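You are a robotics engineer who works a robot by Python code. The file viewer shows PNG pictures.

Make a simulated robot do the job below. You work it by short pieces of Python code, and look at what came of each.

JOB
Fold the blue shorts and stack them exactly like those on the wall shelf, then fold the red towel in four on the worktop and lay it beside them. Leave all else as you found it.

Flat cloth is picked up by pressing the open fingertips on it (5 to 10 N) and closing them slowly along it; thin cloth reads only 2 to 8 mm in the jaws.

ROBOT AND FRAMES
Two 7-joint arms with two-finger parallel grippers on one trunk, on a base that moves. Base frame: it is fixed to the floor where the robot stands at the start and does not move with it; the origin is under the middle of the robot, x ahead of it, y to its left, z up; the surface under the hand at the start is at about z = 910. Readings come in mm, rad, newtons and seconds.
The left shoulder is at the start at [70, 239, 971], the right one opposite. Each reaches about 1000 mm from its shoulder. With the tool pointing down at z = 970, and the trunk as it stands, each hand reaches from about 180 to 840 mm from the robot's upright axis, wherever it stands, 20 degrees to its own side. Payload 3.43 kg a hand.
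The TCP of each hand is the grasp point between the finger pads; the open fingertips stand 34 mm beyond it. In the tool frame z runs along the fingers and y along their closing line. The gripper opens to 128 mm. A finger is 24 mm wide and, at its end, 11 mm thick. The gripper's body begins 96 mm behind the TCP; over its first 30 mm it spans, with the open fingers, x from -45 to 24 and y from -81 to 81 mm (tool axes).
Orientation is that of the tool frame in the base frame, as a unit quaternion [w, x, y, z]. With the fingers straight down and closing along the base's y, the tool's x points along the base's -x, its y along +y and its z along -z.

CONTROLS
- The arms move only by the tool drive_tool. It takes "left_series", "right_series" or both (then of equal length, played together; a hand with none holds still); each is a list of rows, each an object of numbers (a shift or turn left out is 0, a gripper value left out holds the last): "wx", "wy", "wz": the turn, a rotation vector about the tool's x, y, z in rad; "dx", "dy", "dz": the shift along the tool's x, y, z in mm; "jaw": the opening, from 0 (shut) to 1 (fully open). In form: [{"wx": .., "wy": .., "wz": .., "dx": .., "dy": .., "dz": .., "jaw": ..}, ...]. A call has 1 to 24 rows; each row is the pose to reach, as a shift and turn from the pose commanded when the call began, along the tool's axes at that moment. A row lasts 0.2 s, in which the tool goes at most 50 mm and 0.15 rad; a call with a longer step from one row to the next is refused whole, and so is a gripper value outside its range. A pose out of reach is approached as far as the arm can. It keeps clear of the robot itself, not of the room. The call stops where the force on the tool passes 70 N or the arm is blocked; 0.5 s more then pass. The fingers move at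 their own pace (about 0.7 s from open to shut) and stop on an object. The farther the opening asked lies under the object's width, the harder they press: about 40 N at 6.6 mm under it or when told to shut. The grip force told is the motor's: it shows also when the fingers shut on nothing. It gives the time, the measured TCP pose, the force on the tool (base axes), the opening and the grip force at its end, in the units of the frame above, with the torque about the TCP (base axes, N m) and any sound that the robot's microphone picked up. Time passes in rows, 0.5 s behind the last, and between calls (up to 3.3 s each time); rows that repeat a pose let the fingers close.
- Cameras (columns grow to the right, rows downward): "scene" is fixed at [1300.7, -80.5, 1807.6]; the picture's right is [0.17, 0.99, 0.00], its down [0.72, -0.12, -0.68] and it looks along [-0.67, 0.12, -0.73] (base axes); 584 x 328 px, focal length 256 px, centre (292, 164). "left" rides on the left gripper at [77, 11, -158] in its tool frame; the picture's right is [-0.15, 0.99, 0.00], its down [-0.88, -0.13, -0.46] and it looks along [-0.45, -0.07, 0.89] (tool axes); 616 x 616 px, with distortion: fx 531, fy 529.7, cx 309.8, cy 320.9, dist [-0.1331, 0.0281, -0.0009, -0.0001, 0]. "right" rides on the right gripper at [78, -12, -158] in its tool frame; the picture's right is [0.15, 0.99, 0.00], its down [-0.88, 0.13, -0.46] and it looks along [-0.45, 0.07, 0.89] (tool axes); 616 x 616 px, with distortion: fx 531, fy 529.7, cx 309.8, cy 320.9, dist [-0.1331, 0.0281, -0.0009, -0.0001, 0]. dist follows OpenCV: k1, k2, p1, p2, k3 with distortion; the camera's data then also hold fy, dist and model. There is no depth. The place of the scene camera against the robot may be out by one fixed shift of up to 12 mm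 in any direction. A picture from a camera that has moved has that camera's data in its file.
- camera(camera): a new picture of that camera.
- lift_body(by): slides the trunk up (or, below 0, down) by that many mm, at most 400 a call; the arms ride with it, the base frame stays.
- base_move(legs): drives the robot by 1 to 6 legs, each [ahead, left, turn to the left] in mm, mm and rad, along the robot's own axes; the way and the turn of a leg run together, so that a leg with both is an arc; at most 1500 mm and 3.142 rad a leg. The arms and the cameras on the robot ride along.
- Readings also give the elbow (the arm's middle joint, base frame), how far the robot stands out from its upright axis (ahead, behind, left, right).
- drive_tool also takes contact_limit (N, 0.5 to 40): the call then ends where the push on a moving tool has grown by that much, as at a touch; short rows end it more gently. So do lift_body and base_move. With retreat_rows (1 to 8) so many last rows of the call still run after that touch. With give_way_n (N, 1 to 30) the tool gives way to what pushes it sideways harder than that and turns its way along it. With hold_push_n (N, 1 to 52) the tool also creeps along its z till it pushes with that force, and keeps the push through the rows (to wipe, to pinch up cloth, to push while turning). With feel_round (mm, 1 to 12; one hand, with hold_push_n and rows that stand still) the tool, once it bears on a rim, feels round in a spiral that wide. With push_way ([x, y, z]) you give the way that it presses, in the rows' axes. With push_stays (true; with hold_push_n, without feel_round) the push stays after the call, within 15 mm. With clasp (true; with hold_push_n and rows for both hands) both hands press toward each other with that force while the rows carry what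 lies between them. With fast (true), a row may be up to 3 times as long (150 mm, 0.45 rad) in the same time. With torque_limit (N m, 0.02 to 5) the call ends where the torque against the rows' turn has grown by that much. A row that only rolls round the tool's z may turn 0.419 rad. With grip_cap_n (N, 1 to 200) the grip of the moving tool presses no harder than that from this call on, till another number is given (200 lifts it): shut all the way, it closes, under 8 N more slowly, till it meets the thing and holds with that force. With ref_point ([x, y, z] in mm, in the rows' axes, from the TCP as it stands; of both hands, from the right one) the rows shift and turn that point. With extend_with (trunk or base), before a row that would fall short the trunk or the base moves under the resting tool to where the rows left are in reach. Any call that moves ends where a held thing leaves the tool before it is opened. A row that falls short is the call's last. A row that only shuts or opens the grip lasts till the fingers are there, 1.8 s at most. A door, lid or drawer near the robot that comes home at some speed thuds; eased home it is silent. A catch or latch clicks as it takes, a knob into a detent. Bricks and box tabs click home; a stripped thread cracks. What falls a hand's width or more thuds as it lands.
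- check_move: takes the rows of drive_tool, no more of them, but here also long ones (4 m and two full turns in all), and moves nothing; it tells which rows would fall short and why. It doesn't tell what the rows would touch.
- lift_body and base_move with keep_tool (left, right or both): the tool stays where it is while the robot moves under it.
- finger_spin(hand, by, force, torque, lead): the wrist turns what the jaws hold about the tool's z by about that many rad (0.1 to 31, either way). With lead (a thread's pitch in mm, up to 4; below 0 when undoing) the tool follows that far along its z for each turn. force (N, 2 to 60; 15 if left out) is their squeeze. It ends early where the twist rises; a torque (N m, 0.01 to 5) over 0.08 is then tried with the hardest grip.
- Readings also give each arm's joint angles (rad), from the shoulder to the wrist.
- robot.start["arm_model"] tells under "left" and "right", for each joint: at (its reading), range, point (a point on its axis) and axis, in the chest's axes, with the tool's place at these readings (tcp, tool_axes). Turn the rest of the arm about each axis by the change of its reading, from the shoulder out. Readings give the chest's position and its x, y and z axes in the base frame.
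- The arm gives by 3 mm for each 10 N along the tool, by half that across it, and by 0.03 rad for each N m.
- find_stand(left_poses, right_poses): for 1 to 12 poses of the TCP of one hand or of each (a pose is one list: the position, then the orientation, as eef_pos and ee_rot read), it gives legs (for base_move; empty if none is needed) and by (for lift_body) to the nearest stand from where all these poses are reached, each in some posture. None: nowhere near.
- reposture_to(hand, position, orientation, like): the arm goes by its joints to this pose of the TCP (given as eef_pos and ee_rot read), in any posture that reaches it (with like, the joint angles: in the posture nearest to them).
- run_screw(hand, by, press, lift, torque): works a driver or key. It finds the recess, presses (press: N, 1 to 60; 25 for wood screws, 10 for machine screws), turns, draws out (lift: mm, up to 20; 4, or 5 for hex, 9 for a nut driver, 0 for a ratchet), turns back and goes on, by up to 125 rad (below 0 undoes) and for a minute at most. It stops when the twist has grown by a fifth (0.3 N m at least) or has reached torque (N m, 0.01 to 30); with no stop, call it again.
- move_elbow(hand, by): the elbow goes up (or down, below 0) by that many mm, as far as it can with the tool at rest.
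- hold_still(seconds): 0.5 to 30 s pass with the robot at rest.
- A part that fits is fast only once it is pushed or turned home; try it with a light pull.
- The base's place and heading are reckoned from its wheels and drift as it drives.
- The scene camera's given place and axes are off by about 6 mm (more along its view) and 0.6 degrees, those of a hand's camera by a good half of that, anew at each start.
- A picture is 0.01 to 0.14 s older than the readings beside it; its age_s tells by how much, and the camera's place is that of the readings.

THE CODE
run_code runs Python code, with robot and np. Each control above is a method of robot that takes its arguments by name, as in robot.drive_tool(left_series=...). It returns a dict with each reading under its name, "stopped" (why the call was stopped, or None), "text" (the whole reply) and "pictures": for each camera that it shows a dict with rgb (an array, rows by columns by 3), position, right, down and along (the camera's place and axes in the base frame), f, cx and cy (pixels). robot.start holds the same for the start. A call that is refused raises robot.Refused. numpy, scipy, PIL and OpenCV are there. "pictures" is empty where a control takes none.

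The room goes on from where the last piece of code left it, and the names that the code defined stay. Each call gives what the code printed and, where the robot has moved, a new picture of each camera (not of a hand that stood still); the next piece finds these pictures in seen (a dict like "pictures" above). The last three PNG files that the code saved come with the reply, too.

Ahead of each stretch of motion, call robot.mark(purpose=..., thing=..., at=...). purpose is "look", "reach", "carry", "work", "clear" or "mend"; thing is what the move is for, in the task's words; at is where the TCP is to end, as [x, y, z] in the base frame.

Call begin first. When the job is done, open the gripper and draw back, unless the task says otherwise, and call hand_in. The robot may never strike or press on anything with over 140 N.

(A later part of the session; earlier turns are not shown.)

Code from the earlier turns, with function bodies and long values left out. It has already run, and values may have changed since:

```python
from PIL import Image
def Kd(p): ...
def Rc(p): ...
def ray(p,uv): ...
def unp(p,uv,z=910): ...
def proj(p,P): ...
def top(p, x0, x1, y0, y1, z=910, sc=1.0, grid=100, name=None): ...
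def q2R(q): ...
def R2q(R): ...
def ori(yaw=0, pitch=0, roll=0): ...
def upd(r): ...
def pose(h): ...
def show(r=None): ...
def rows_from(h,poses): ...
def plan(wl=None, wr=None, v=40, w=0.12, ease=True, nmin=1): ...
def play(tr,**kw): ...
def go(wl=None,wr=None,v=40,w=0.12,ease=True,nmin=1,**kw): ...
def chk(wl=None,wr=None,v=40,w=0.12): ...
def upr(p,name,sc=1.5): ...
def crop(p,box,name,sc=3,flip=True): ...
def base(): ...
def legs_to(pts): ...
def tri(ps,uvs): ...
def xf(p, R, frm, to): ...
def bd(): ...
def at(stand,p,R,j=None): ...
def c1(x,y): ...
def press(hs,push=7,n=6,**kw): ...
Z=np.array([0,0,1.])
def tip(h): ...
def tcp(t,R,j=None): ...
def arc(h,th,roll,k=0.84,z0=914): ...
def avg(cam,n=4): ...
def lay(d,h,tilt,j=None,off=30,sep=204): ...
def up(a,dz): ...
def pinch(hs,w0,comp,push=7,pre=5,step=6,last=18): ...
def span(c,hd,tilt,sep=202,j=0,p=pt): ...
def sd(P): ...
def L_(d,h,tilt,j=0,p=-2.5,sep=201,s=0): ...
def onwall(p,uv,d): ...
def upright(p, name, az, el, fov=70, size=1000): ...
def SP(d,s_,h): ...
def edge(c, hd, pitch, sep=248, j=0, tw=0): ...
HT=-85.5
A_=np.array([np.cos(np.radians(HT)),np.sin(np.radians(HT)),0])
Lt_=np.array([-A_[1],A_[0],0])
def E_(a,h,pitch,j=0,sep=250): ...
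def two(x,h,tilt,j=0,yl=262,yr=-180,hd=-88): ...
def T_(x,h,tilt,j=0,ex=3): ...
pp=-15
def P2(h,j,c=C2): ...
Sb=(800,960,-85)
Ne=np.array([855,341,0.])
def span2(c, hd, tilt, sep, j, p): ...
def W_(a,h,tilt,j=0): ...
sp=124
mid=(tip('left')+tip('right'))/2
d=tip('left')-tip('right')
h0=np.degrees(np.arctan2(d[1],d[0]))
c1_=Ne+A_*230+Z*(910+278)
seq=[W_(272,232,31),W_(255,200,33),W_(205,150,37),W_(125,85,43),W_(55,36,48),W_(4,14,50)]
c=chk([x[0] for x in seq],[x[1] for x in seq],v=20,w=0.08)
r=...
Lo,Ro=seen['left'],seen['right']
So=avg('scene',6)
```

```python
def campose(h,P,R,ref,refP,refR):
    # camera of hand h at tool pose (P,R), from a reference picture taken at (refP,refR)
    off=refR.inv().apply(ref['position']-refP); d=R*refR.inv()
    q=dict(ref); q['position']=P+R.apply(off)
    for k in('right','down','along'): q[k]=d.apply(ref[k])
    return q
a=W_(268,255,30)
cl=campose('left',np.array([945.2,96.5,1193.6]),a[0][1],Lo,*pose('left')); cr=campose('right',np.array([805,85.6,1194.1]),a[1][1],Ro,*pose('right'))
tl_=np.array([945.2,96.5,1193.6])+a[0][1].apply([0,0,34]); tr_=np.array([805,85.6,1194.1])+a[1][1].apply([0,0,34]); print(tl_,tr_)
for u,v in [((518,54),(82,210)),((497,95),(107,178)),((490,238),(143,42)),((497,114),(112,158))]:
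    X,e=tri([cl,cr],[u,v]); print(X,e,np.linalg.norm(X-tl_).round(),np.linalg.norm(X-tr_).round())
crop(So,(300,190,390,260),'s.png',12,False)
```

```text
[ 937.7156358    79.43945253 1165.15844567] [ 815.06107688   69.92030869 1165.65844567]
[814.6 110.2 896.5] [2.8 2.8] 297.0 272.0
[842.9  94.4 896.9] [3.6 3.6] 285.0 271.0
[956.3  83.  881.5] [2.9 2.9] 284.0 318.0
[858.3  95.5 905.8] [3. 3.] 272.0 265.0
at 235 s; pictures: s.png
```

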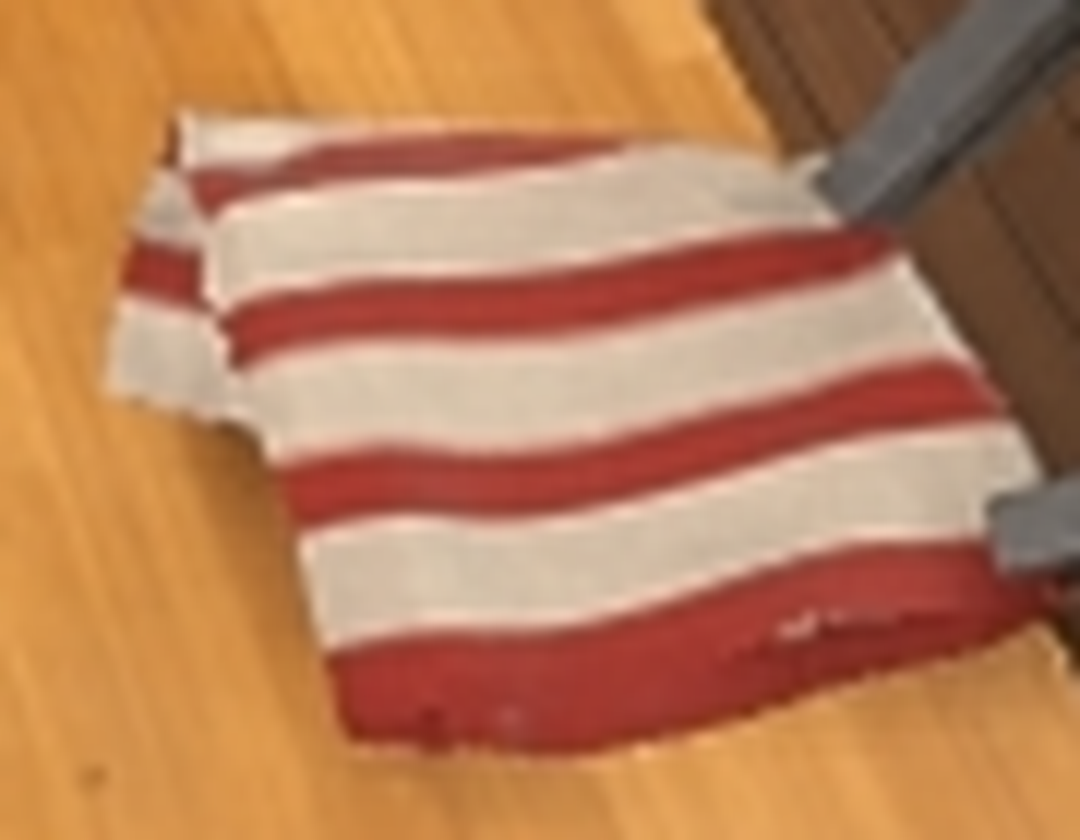

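```python
robot.mark(purpose='mend',thing='red towel',at=[930,190,1090])
jo=28/128
rel=[W_(3,14,50,jo),W_(2,14,50,jo),W_(-14,18,50,jo),W_(-34,36,48,jo)]
r=go([x[0] for x in rel],[x[1] for x in rel],v=10); show(r)
Sc=(830,700,-85); jt=42/128
wl=[tcp([960,400,1030],ori(-30,-5,-25),jt),at(Sc,[955,175,1100],ori(-88,0),jt)]
wr=[tcp([750,385,1030],ori(-145,-5,25),jt),at(Sc,[745,140,1100],ori(-95,0),jt)]
c=chk(wl,wr,w=0.135)
if 'every row' in c['text']:
    r=go(wl,wr,w=0.135); show(r)
    r=upd(robot.base_move(legs=legs_to([Sc]))); show(r)
```

```text
t 237.0 stopped None base [802.3, 951.2, -1.454] chest z 1199.2
  left [920.7 404.5 967.6] z [-0.2  -0.74 -0.65] y [-0.05  0.67 -0.74] F [0.9, 0.3, -2.2] w 28.2 gf 0.1 elb [1281.0, 549.0, 1244.0]
  right [779.2 393.1 967.8] z [ 0.31 -0.69 -0.65] y [ 0.06 -0.67  0.74] F [-2.1, -1.0, 1.7] w 27.6 gf 0.1 elb [406.0, 460.0, 1244.0]
  > left joints allow a turn about the tool's z of: [4.014, -3.665]
  > right joints allow a turn about the tool's z of: [3.665, -4.014]
14 rows: every row is in reach
t 240.6 stopped None base [802.3, 951.2, -1.454] chest z 1200.5
  left [ 943.5  430.4 1100.4] z [-0. -0. -1.] y [ 1.    0.07 -0.  ] F [0.0, -0.4, -0.1] w 42.2 gf 0.0 elb [1236.0, 588.0, 1418.0]
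  right [ 733.9  389.1 1100.5] z [ 0.  0. -1.] y [ 1.   -0.06  0.  ] F [-0.7, 0.5, 0.5] w 41.9 gf 0.0 elb [422.0, 508.0, 1406.0]
  > left joints allow a turn about the tool's z of: [1.222, -5.236]
  > right joints allow a turn about the tool's z of: [5.061, -1.222]
t 243.2 stopped None base [830.5, 701.9, -1.489] chest z 1200.4
  left [ 954.1  177.2 1099.7] z [-0.  0. -1.] y [ 1.    0.03 -0.  ] F [-0.7, 0.0, -0.4] w 42.2 gf 0.1 elb [1251.0, 325.0, 1417.0]
  right [ 743.6  143.  1099.4] z [ 0.  0. -1.] y [ 1.   -0.09 -0.  ] F [-0.5, 1.2, 0.2] w 41.9 gf 0.0 elb [436.1, 273.0, 1406.0]
at 243 s; pictures: scene, right, left
```

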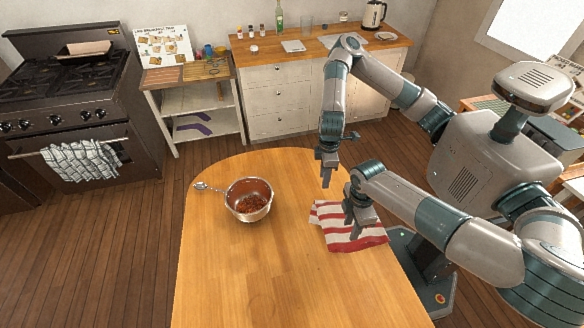

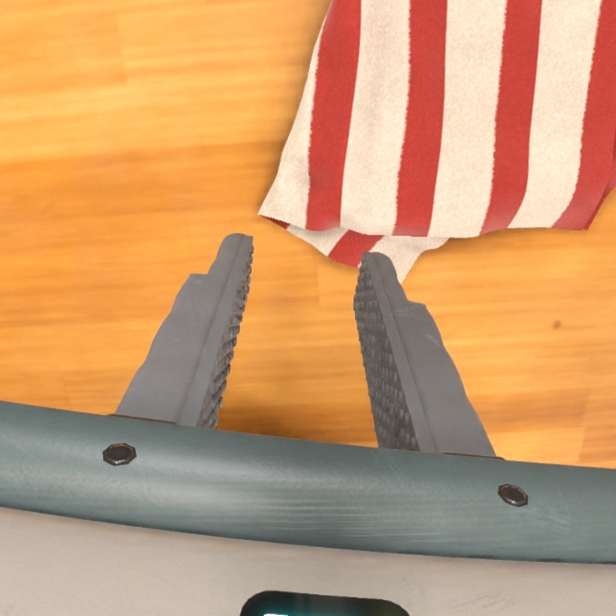

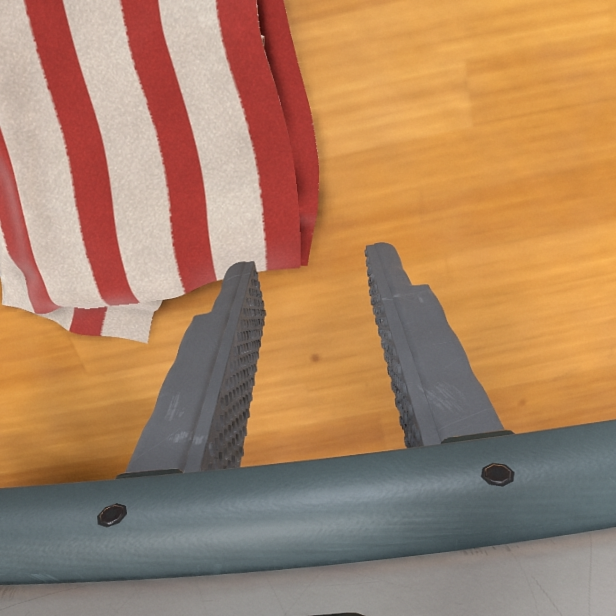

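```python
Lp,Rp=avg('left',3),avg('right',3)
crop(Lp,(0,160,340,360),'l.png',4,False); crop(Rp,(240,130,616,310),'r.png',4,False)
for nm,u,v in [('white corner',(148,343),(398,283)),('fold end',(3,304),(260,213)),('s1',(37,313),(307,228)),('s2a',(106,306),(395,234)),('s2b',(139,303),(429,236)),('s3a',(184,293),(480,234)),('s3b',(213,281),(509,228)),('s4',(266,269),(555,227)),('red corner',(301,265),(586,229)),('flap s',(69,331),(328,256))]:
    print(nm,tri([Lp,Rp],[u,v]))
```

```text
white corner (array([813.9,  70. , 900.5]), array([3.5, 3.5]))
fold end (array([712.7, 119.7, 910.1]), array([3.3, 3.3]))
s1 (array([744.6, 114. , 920.7]), array([3.5, 3.5]))
s2a (array([801.9, 115.7, 926.6]), array([3.1, 3.1]))
s2b (array([825.2, 114.6, 924. ]), array([3.5, 3.5]))
s3a (array([859.1, 118.6, 924.6]), array([3.3, 3.3]))
s3b (array([879.8, 123.1, 920. ]), array([3.1, 3.1]))
s4 (array([916.4, 124.1, 911. ]), array([2.9, 2.9]))
red corner (array([940.9, 123.8, 909.1]), array([3., 3.]))
flap s (array([760.2,  92.8, 913.1]), array([3.2, 3.2]))
at 243 s; pictures: l.png, r.png
```

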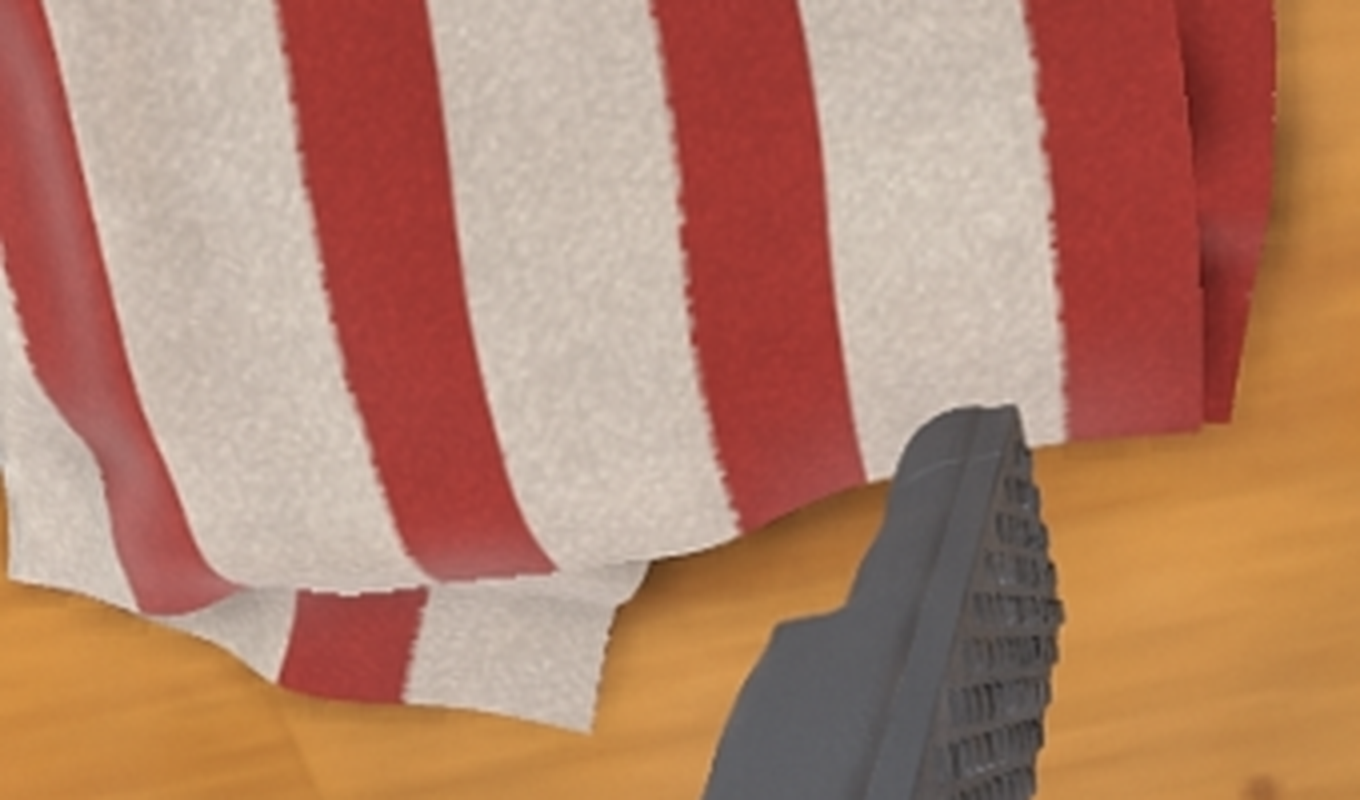

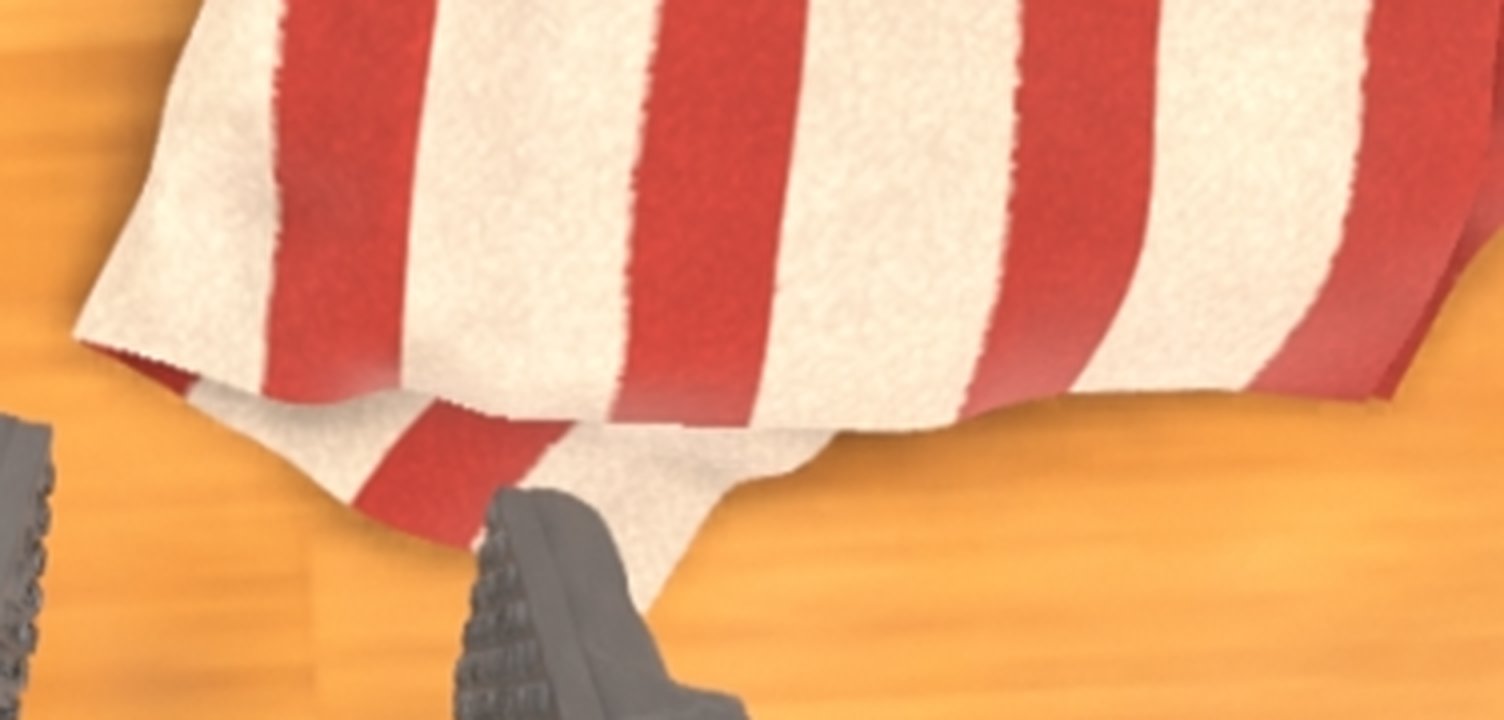

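```python
P=unp(Lp,[(301,265),(300,230),(308,265),(313,230)],920)+[-2,4,0]; print(P.round(1))
xe=P[1][0]; yc=P[0][1]+18
Rl=ori(-88,0)
robot.mark(purpose='mend',thing='red towel',at=[float(xe-16),float(yc),951])
r=go([tcp([xe-15,yc,965],Rl,jt),tcp([xe-15,yc,935],Rl,jt)],[([700,130,1100],ori(-100,0),jt),([690,120,1090],ori(-105,0),jt)],v=30); show(r)
```

```text
[[940.  128.7 920. ]
 [942.3 153.4 920. ]
 [944.7 128.2 920. ]
 [950.8 152.4 920. ]]
t 245.5 stopped None base [830.5, 701.9, -1.489] chest z 1201.0
  left [927.  146.7 969.6] z [-0. -0. -1.] y [ 1.    0.03 -0.  ] F [-1.1, 0.1, 0.4] w 42.2 gf 0.1 elb [1212.0, 272.0, 1347.0]
  right [ 689.6  120.8 1090.1] z [-0. -0. -1.] y [ 0.97 -0.26 -0.  ] F [-0.8, 0.9, 1.1] w 41.9 gf 0.0 elb [398.0, 285.0, 1392.0]
  > left joints allow a turn about the tool's z of: [1.222, -5.061]
  > right joints allow a turn about the tool's z of: [4.887, -1.396]
at 245 s; pictures: scene, right, left
```

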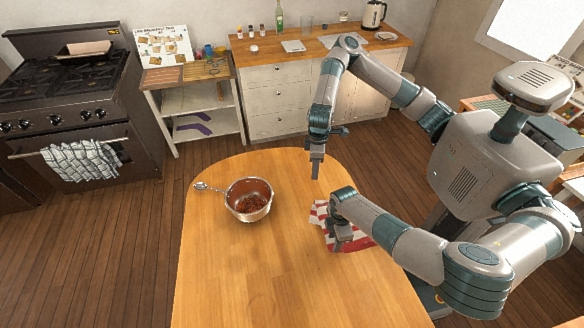

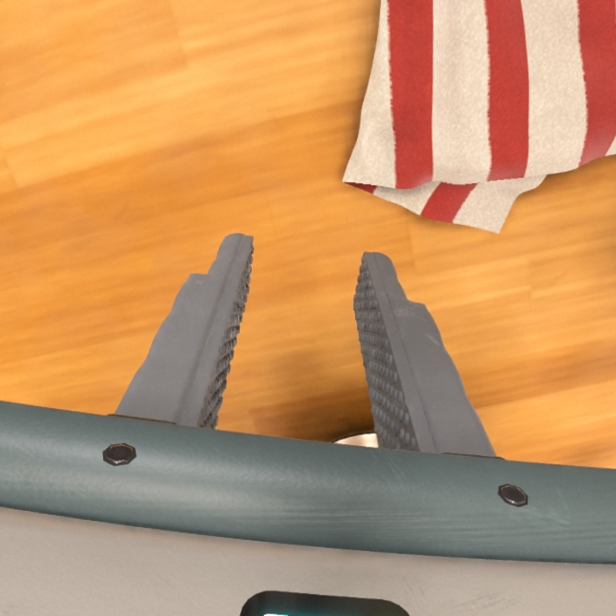

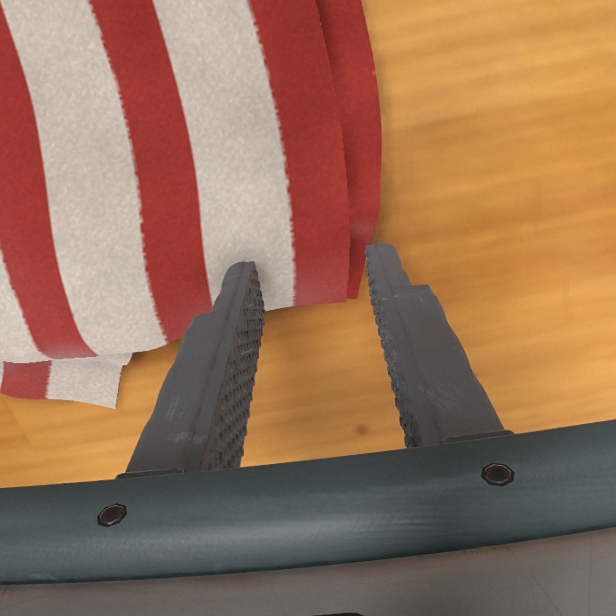

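```python
Lq=seen['left']
print('top',tri([Lp,Lq],[(300.3,267.5),(346,301.5)]),'low',tri([Lp,Lq],[(307.8,265.3),(357,298.5)]),'white',tri([Lp,Lq],[(148,343),(115,407)]),'spot',tri([Lp,Lq],[(315,357),(362,429.5)]))
crop(Lq,(220,170,420,340),'l.png',5,False)
```

```text
top (array([940.6, 118.2, 907. ]), array([0.2, 0.2])) low (array([945.9, 118.6, 905.8]), array([0.1, 0.1])) white (array([814.2,  67.5, 902.4]), array([0.5, 0.5])) spot (array([943.2,  44.8, 909.1]), array([0.1, 0.1]))
at 245 s; pictures: l.png
```

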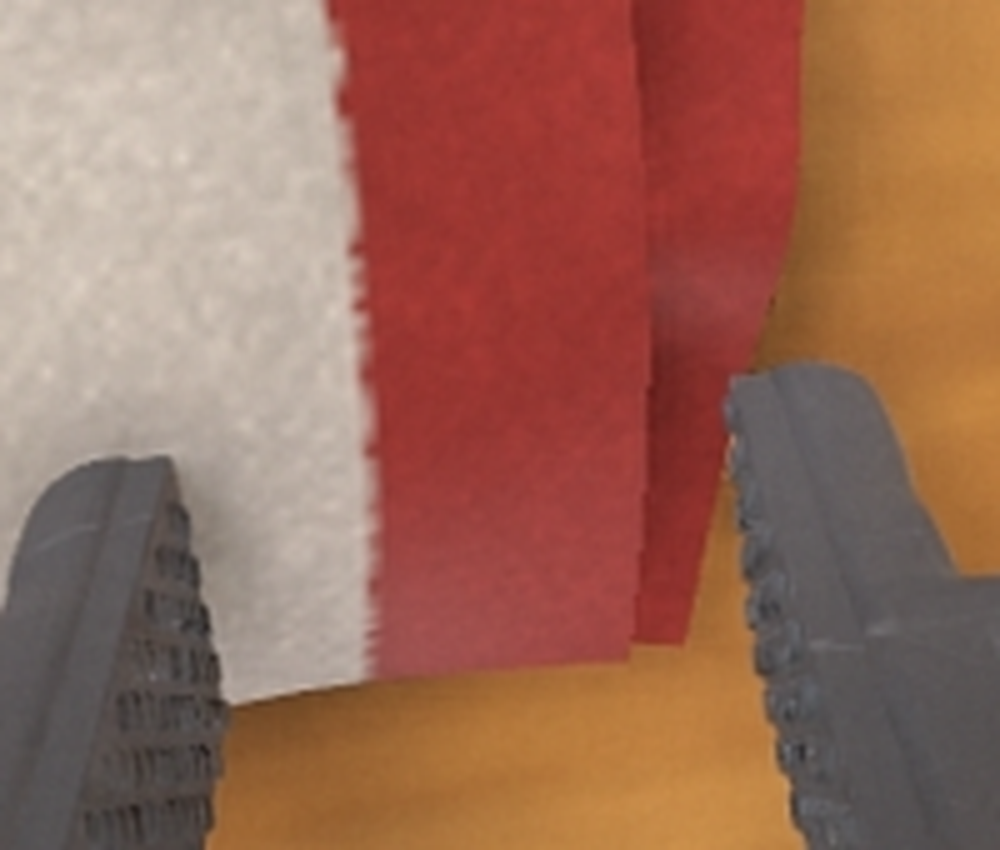

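```python
Rl=ori(-88,0,-3)
r=go([tcp([922.5,146.7,915.5],Rl,jt)],None,v=10); show(r)
Image.fromarray(robot.camera(camera='left')['pictures']['left']['rgb']).save('l.png')
ws=[36,30,24,18,0,0]
r=upd(robot.drive_tool(left_series=[dict(dy=-(42-max(w,4))/2,jaw=w/128) for w in ws])); show(r)
t_=tip('left')
r=go([tcp(t_+[0,0,35],ori(-88,0),0)],None,v=15); show(r)
```

```text
t 247.3 stopped None base [830.5, 701.9, -1.489] chest z 1201.1
  left [924.6 146.9 949.7] z [-0.05  0.   -1.  ] y [ 1.    0.04 -0.05] F [-1.3, -0.4, 1.7] w 42.2 gf 0.5 elb [1220.0, 269.0, 1330.0]
  right [ 689.5  120.8 1090.1] z [-0. -0. -1.] y [ 0.97 -0.26 -0.  ] F [-1.2, 0.9, 1.0] w 41.9 gf 0.1 elb [398.0, 285.0, 1392.0]
  > left joints allow a turn about the tool's z of: [1.222, -5.061]
t 248.7 stopped None base [830.5, 701.9, -1.489] chest z 1201.0
  left [905.4 146.4 949.2] z [-0.05  0.   -1.  ] y [ 1.    0.04 -0.05] F [-0.6, -0.3, 0.1] w 8.4 gf 30.7 elb [1204.0, 262.0, 1329.0]
  right [ 689.4  120.7 1090. ] z [-0. -0. -1.] y [ 0.97 -0.26 -0.  ] F [-1.2, 0.7, 0.8] w 41.9 gf 0.1 elb [398.0, 285.0, 1392.0]
  > left joints allow a turn about the tool's z of: [1.222, -5.061]
t 250.0 stopped None base [830.5, 701.9, -1.489] chest z 1200.9
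  left [904.2 146.2 984.9] z [-0. -0. -1.] y [ 1.    0.03 -0.  ] F [-0.7, -0.5, -0.7] w 8.4 gf 29.2 elb [1194.0, 269.0, 1355.0]
  right [ 689.4  120.8 1090.1] z [-0. -0. -1.] y [ 0.97 -0.26 -0.  ] F [-0.7, 0.5, 0.5] w 41.9 gf 0.2 elb [398.0, 285.0, 1392.0]
  > left joints allow a turn about the tool's z of: [1.222, -5.236]
at 250 s; pictures: scene, left, l.png
```

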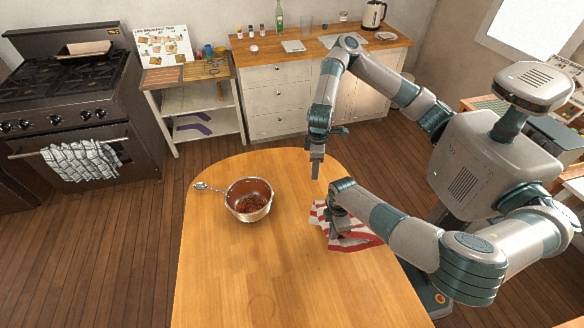

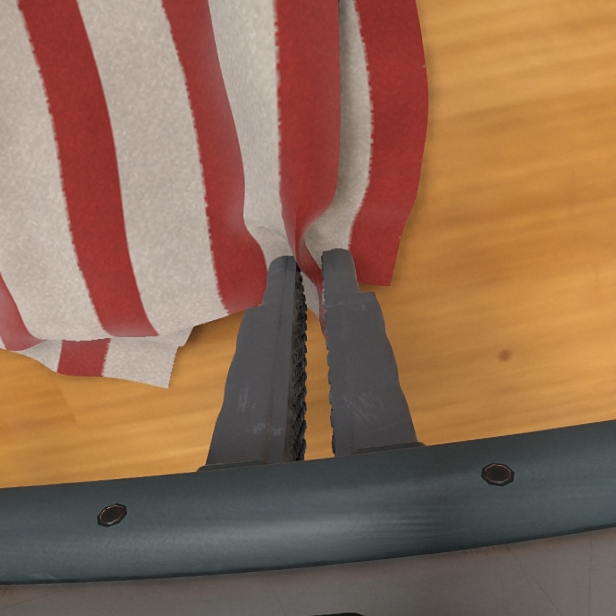

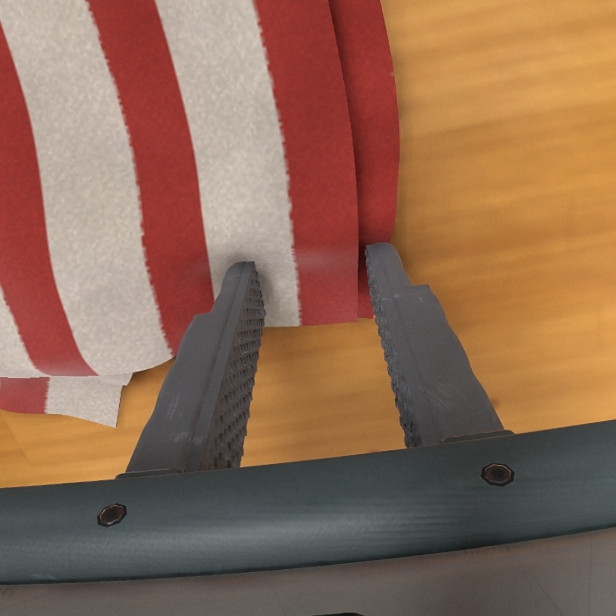

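```python
Rr=ori(-110,0)
wl=[tcp([912,148,958],ori(-88,0,-32),0),tcp([914,148,960],ori(-88,0,-33),0)]
wr=[([745,105,1050],Rr,jt),tcp([790,96,962],Rr,jt)]
c=chk(wl,wr,v=25)
robot.mark(purpose='mend',thing='red towel',at=[790,96,996])
if 'every row' in c['text']:
    r=go(wl,wr,v=25); show(r)
```

```text
9 rows: every row is in reach
t 253.4 stopped None base [830.5, 701.9, -1.489] chest z 1200.7
  left [932.6 149.1 989. ] z [-0.55 -0.02 -0.84] y [ 0.84  0.03 -0.55] F [-1.0, 0.5, -0.5] w 8.1 gf 28.9 elb [1346.0, 325.0, 1268.0]
  right [790.7  95.  997. ] z [ 0.01 -0.   -1.  ] y [ 0.94 -0.34  0.01] F [-0.7, 0.8, 0.8] w 41.9 gf 0.1 elb [497.0, 225.0, 1354.0]
  > left joints allow a turn about the tool's z of: [0.873, -5.76]
  > right joints allow a turn about the tool's z of: [4.712, -1.396]
at 253 s; pictures: scene, right, left
```

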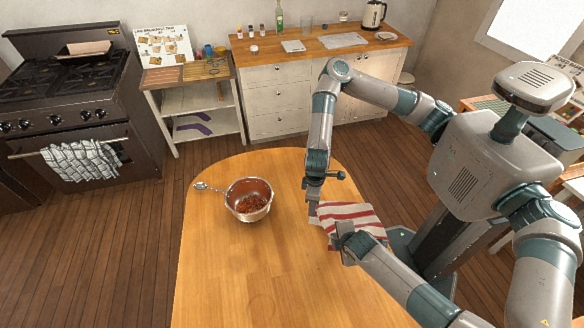

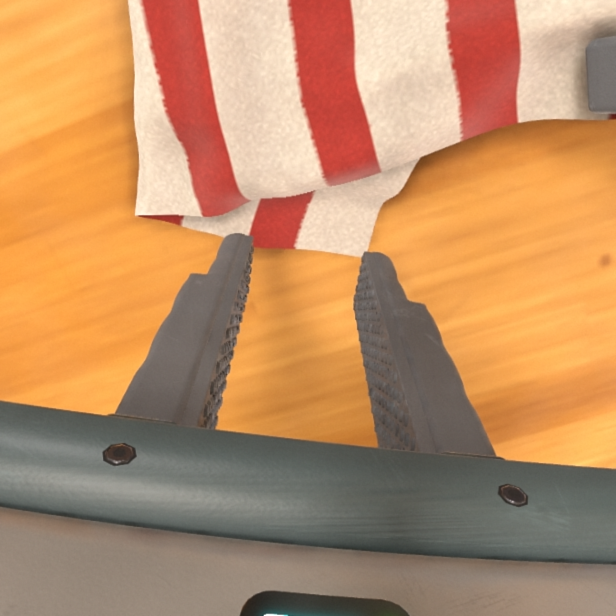

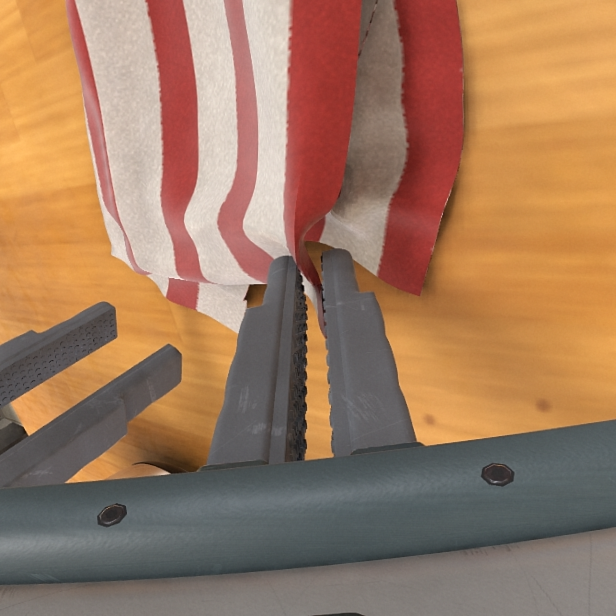

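```python
Rq=seen['right']; P=unp(Rq,[(366,256),(294,249)],911)+[1.5,0,0]; print(P, unp(Rq,[(262,199),(314,190)],935))
e1=(P[1]-P[0]); e1/=np.linalg.norm(e1); e2=np.array([e1[1],-e1[0],0]); c_=P[0]+23*e1+13.5*e2; print(c_,e1,e2)
j36=36/128
r=go(None,[tcp([c_[0],c_[1],940],Rr,j36),tcp([c_[0],c_[1],914],Rr,j36)],v=16); f0=r['right_wrist_force'][2]
r=press(['right'],8.5,5); show(r)
if r['right_wrist_force'][2]-f0>3:
    r=pinch(['right'],36,dict(right=0),push=8.5,pre=1,last=14); show(r)
```

```text
[[818.16714467  78.28633011 911.        ]
 [784.57841187  88.78401973 911.        ]] [[776.89165041 121.33551711 935.        ]
 [798.94546922 120.68196191 935.        ]]
[800.24146595  98.03272326 911.        ] [-0.95447018  0.29830633  0.        ] [0.29830633 0.95447018 0.        ]
t 256.1 stopped None base [830.5, 701.9, -1.489] chest z 1199.7
  left [932.6 149.3 989. ] z [-0.55 -0.02 -0.84] y [ 0.84  0.03 -0.55] F [-1.0, 0.8, -0.2] w 8.1 gf 28.1 elb [1346.0, 324.0, 1267.0]
  right [800.3  98.  946.6] z [-0.  0. -1.] y [ 0.94 -0.34 -0.  ] F [-0.5, 0.9, 7.3] w 35.6 gf 0.1 elb [514.0, 212.0, 1328.0]
  > right joints allow a turn about the tool's z of: [4.712, -1.571]
t 262.6 stopped None base [830.5, 701.9, -1.489] chest z 1199.7
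  left [932.6 149.3 989.1] z [-0.55 -0.02 -0.84] y [ 0.84  0.03 -0.55] F [-0.4, 0.2, 0.0] w 8.1 gf 28.8 elb [1346.0, 324.0, 1267.0]
  right [800.   97.9 946.6] z [-0.  0. -1.] y [ 0.94 -0.34 -0.  ] F [-1.9, 2.0, 8.2] w 0.0 gf 15.4 elb [513.0, 212.0, 1327.0]
  > right joints allow a turn about the tool's z of: [4.712, -1.571]
at 263 s; pictures: scene, right
```

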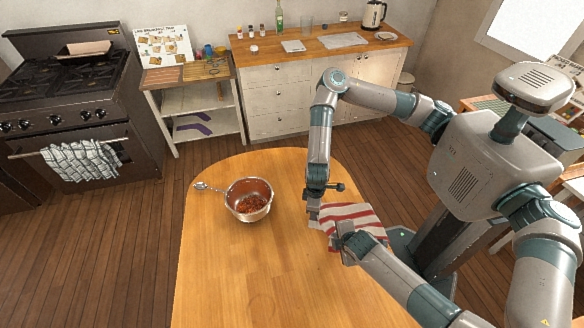

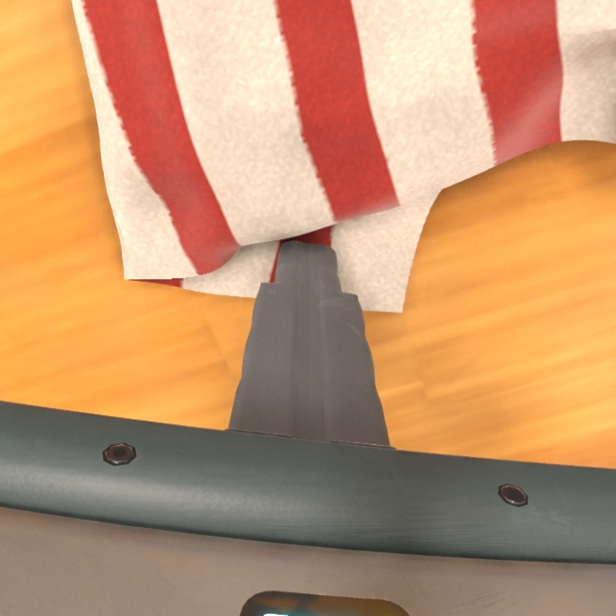

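```python
Rq=seen['right']; P=unp(Rq,[(403,311),(360,309),(255,297)],911)+[1.5,0,0]; print(P)
e1=(P[2]-P[0]); e1/=np.linalg.norm(e1); e2=np.array([e1[1],-e1[0],0]); c_=P[0]+27*e1+10*e2; print(c_,e1,e2)
Rr=ori(-110,0,-1)
r=go(None,[tcp([800,96,922],Rr,j36),tcp([c_[0],c_[1],922],Rr,j36),tcp([c_[0],c_[1],914],Rr,j36)],v=8)
r=press(['right'],8.5,5); show(r)
```

```text
[[836.259447    74.55647708 911.        ]
 [819.20527239  78.91599259 911.        ]
 [778.85362299  92.52304476 911.        ]]
[813.47884847  92.1645528  911.        ] [-0.95435093  0.29868765  0.        ] [0.29868765 0.95435093 0.        ]
t 265.2 stopped None base [830.5, 701.9, -1.489] chest z 1199.7
  left [932.7 149.1 988.9] z [-0.55 -0.02 -0.84] y [ 0.84  0.03 -0.55] F [-1.6, 0.6, -0.6] w 8.1 gf 28.5 elb [1345.0, 323.9, 1267.0]
  right [814.5  92.7 945.7] z [-0.02  0.   -1.  ] y [ 0.94 -0.34 -0.02] F [-1.0, 1.0, 8.6] w 36.0 gf 0.1 elb [531.0, 208.0, 1324.0]
  > right joints allow a turn about the tool's z of: [4.712, -1.571]
at 265 s; pictures: scene, right
```

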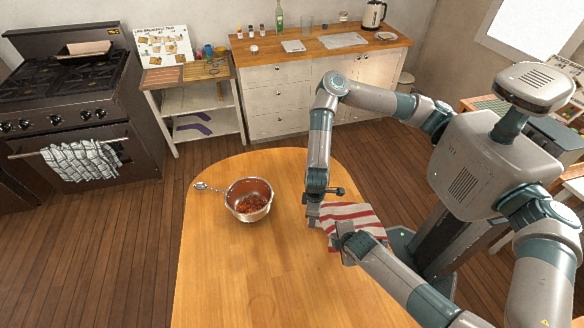

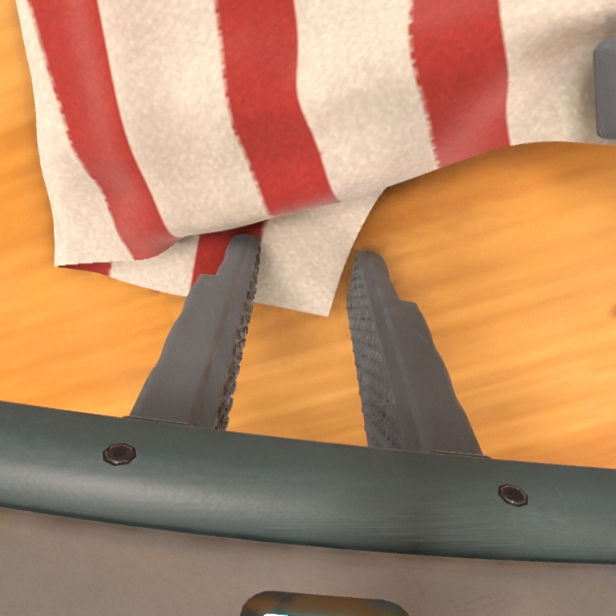

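```python
t_=tip('right'); c_=t_+16*e1+1*e2
r=go(None,[tcp([t_[0],t_[1],924],Rr,j36),tcp([c_[0],c_[1],924],Rr,j36),tcp([c_[0],c_[1],915],Rr,j36)],v=9)
r=press(['right'],8.5,5); show(r)
Image.fromarray(robot.camera(camera='right')['pictures']['right']['rgb']).save('r.png')
r=pinch(['right'],36,dict(right=0),push=8.5,pre=1,last=14); show(r)
```

```text
t 268.0 stopped None base [830.5, 701.9, -1.489] chest z 1199.8
  left [932.6 149.2 989. ] z [-0.55 -0.02 -0.84] y [ 0.84  0.03 -0.55] F [-1.7, 0.2, -0.2] w 8.1 gf 28.9 elb [1345.0, 323.9, 1267.0]
  right [799.5  98.1 946.3] z [-0.02  0.   -1.  ] y [ 0.94 -0.34 -0.02] F [-0.7, 0.9, 8.7] w 36.0 gf 0.1 elb [515.0, 211.0, 1325.0]
  > right joints allow a turn about the tool's z of: [4.712, -1.571]
t 270.6 stopped None base [830.5, 701.9, -1.489] chest z 1199.7
  left [932.6 149.  989. ] z [-0.55 -0.02 -0.84] y [ 0.84  0.03 -0.55] F [-0.8, 0.1, -0.2] w 8.1 gf 28.5 elb [1345.0, 323.9, 1267.0]
  right [800.3  98.1 946.4] z [-0.02  0.01 -1.  ] y [ 0.94 -0.35 -0.02] F [-0.6, 0.2, 8.0] w 2.5 gf 38.6 elb [516.0, 211.0, 1325.0]
  > right joints allow a turn about the tool's z of: [4.712, -1.571]
at 271 s; pictures: scene, right, r.png
```

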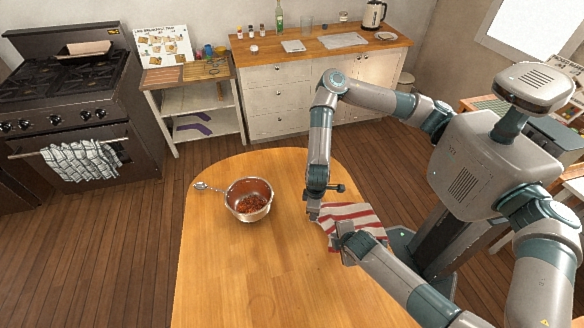

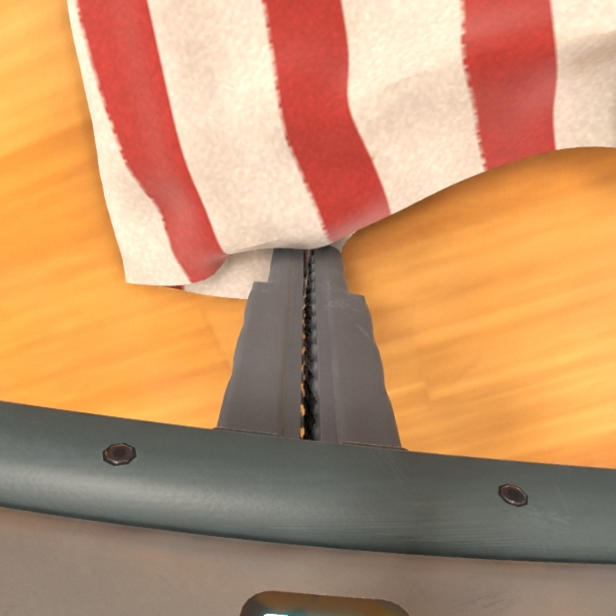

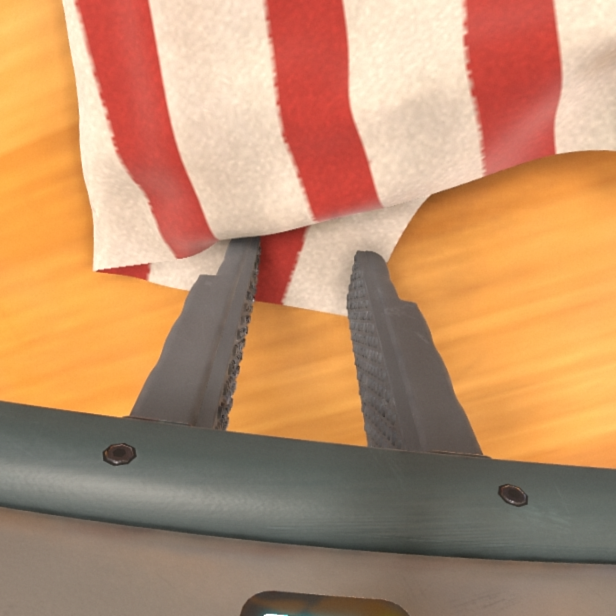

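```python
def G_(cx,cy,h,pitch,sep=255,rl=-8,rr=25,j=0,jr=None):
    c=np.array([cx,cy,910+h],float)
    return tcp(c+Lt_*sep/2,ori(HT,pitch,rl),j),tcp(c-Lt_*sep/2,ori(HT,pitch,rr),j if jr is None else jr)
wl=[tcp([925,150,985],ori(-88,0,-30),0),G_(865,160,150,5,215,-20,15)[0],G_(900,230,330,22)[0],G_(945,300,520,38)[0]]
wr=[tcp([785,85,965],ori(-105,0,3),0),G_(865,160,150,5,215,-20,15)[1],G_(900,230,330,22)[1],G_(945,300,520,38)[1]]
lay2=[G_(955,300,470,38),G_(965,200,350,36),G_(980,0,150,33),G_(990,-120,45,32),G_(995,-170,10,30)]
c=chk(wl+[x[0] for x in lay2],wr+[x[1] for x in lay2],v=32)
c2=chk(wl,wr,v=32)
robot.mark(purpose='mend',thing='red towel',at=[float(x) for x in wl[-1][0]])
if 'every row' in c['text'] and 'every row' in c2['text']:
    r=go(wl,wr,v=32); show(r)
```

```text
42 rows: every row is in reach
20 rows: every row is in reach
t 275.4 stopped None base [830.5, 701.9, -1.489] chest z 1199.9
  left [1072.4  331.1 1457.1] z [-0.09 -0.62 -0.78] y [ 0.99 -0.01 -0.1 ] F [0.0, -0.8, -1.1] w 8.4 gf 29.2 elb [1382.0, 556.0, 1486.0]
  right [ 798.1  309.  1450.4] z [ 0.47 -0.52 -0.71] y [0.88 0.33 0.34] F [0.7, -1.0, -0.2] w 2.5 gf 38.1 elb [365.0, 433.0, 1513.0]
  > left joints allow a turn about the tool's z of: [1.222, -4.887]
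  > right joints allow a turn about the tool's z of: [4.887, -1.396]
at 276 s; pictures: scene, right, left
```

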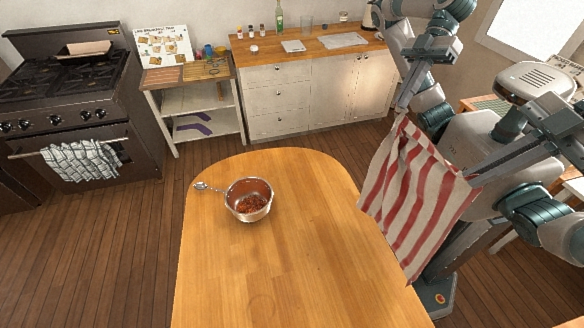

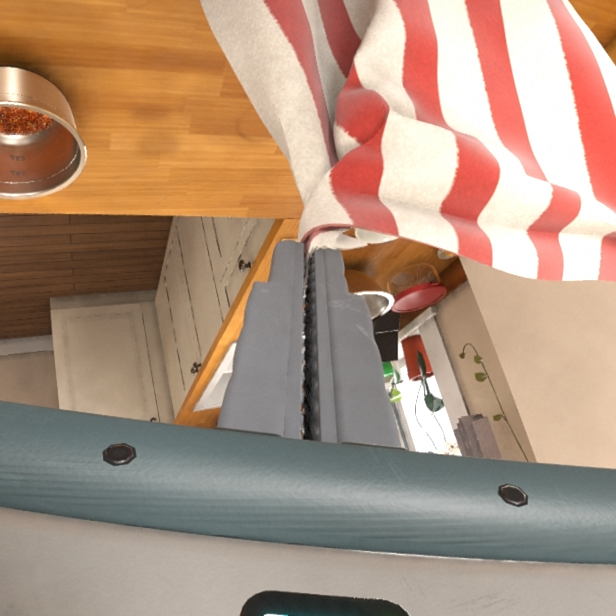

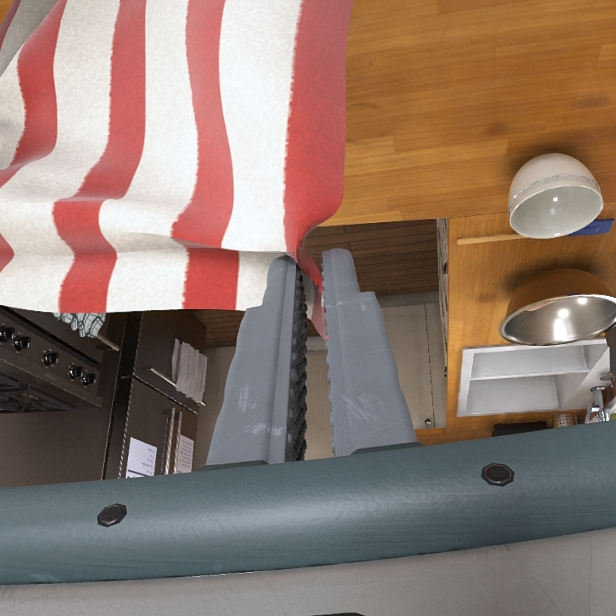

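```python
Sr=avg('scene',2); crop(Sr,(340,90,500,300),'s.png',5,False)
for z in(911,930,950,970,990):
    P=unp(Sr,[(407,285),(357,206)],z); print(z,P.round().tolist(),P.mean(0).round(),np.linalg.norm(P[0]-P[1]).round())
print(tip('left'),tip('right'))
```

```text
911 [[1083.0, 345.0, 911.0], [757.0, 287.0, 911.0]] [920. 316. 911.] 331.0
930 [[1088.0, 336.0, 930.0], [769.0, 279.0, 930.0]] [928. 307. 930.] 324.0
950 [[1092.0, 326.0, 950.0], [781.0, 271.0, 950.0]] [937. 298. 950.] 317.0
970 [[1097.0, 317.0, 970.0], [793.0, 262.0, 970.0]] [945. 290. 970.] 309.0
990 [[1102.0, 307.0, 990.0], [805.0, 254.0, 990.0]] [954. 281. 990.] 302.0
[1069.49364268  310.04521763 1430.56230555] [ 814.07338253  291.27238412 1426.18053085]
at 278 s; pictures: s.png
```

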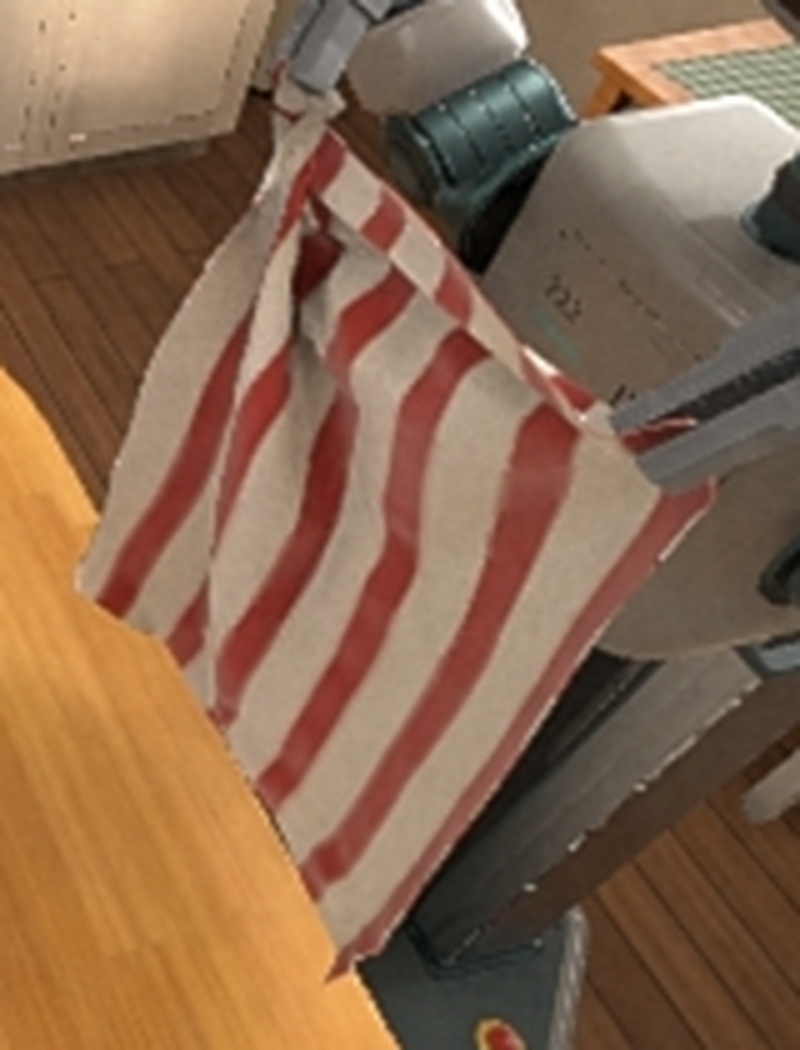

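```python
lay2=[G_(955,322,490,38,262),G_(960,300,440,38,263),G_(968,190,320,36,264),G_(980,-10,130,33,264),G_(990,-130,42,32,264),G_(995,-188,13,30,264)]
c=chk([x[0] for x in lay2],[x[1] for x in lay2],v=30)
robot.mark(purpose='mend',thing='red towel',at=[float(x) for x in lay2[-1][0][0]])
if 'every row' in c['text']:
    r=go([x[0] for x in lay2],[x[1] for x in lay2],v=30); show(r)
    Ss=avg('scene',3); top(Ss,740,1220,-270,380,z=911,sc=2,grid=50,name='top.png')
```

```text
27 rows: every row is in reach
t 284.7 stopped None base [830.5, 702.0, -1.489] chest z 1200.4
  left [1130.4 -160.5  953.2] z [-0.1  -0.5  -0.86] y [ 0.99  0.   -0.12] F [-4.8, 0.1, -0.6] w 8.7 gf 30.6 elb [1278.0, 273.0, 1209.0]
  right [ 849.6 -183.5  956. ] z [ 0.45 -0.42 -0.79] y [0.89 0.28 0.36] F [5.6, 3.4, 10.5] w 2.5 gf 38.7 elb [543.0, 187.0, 1197.0]
  > left joints allow a turn about the tool's z of: [0.349, -5.585]
  > right joints allow a turn about the tool's z of: [6.109, -0.349]
at 285 s; pictures: scene, right, left, top.png
```

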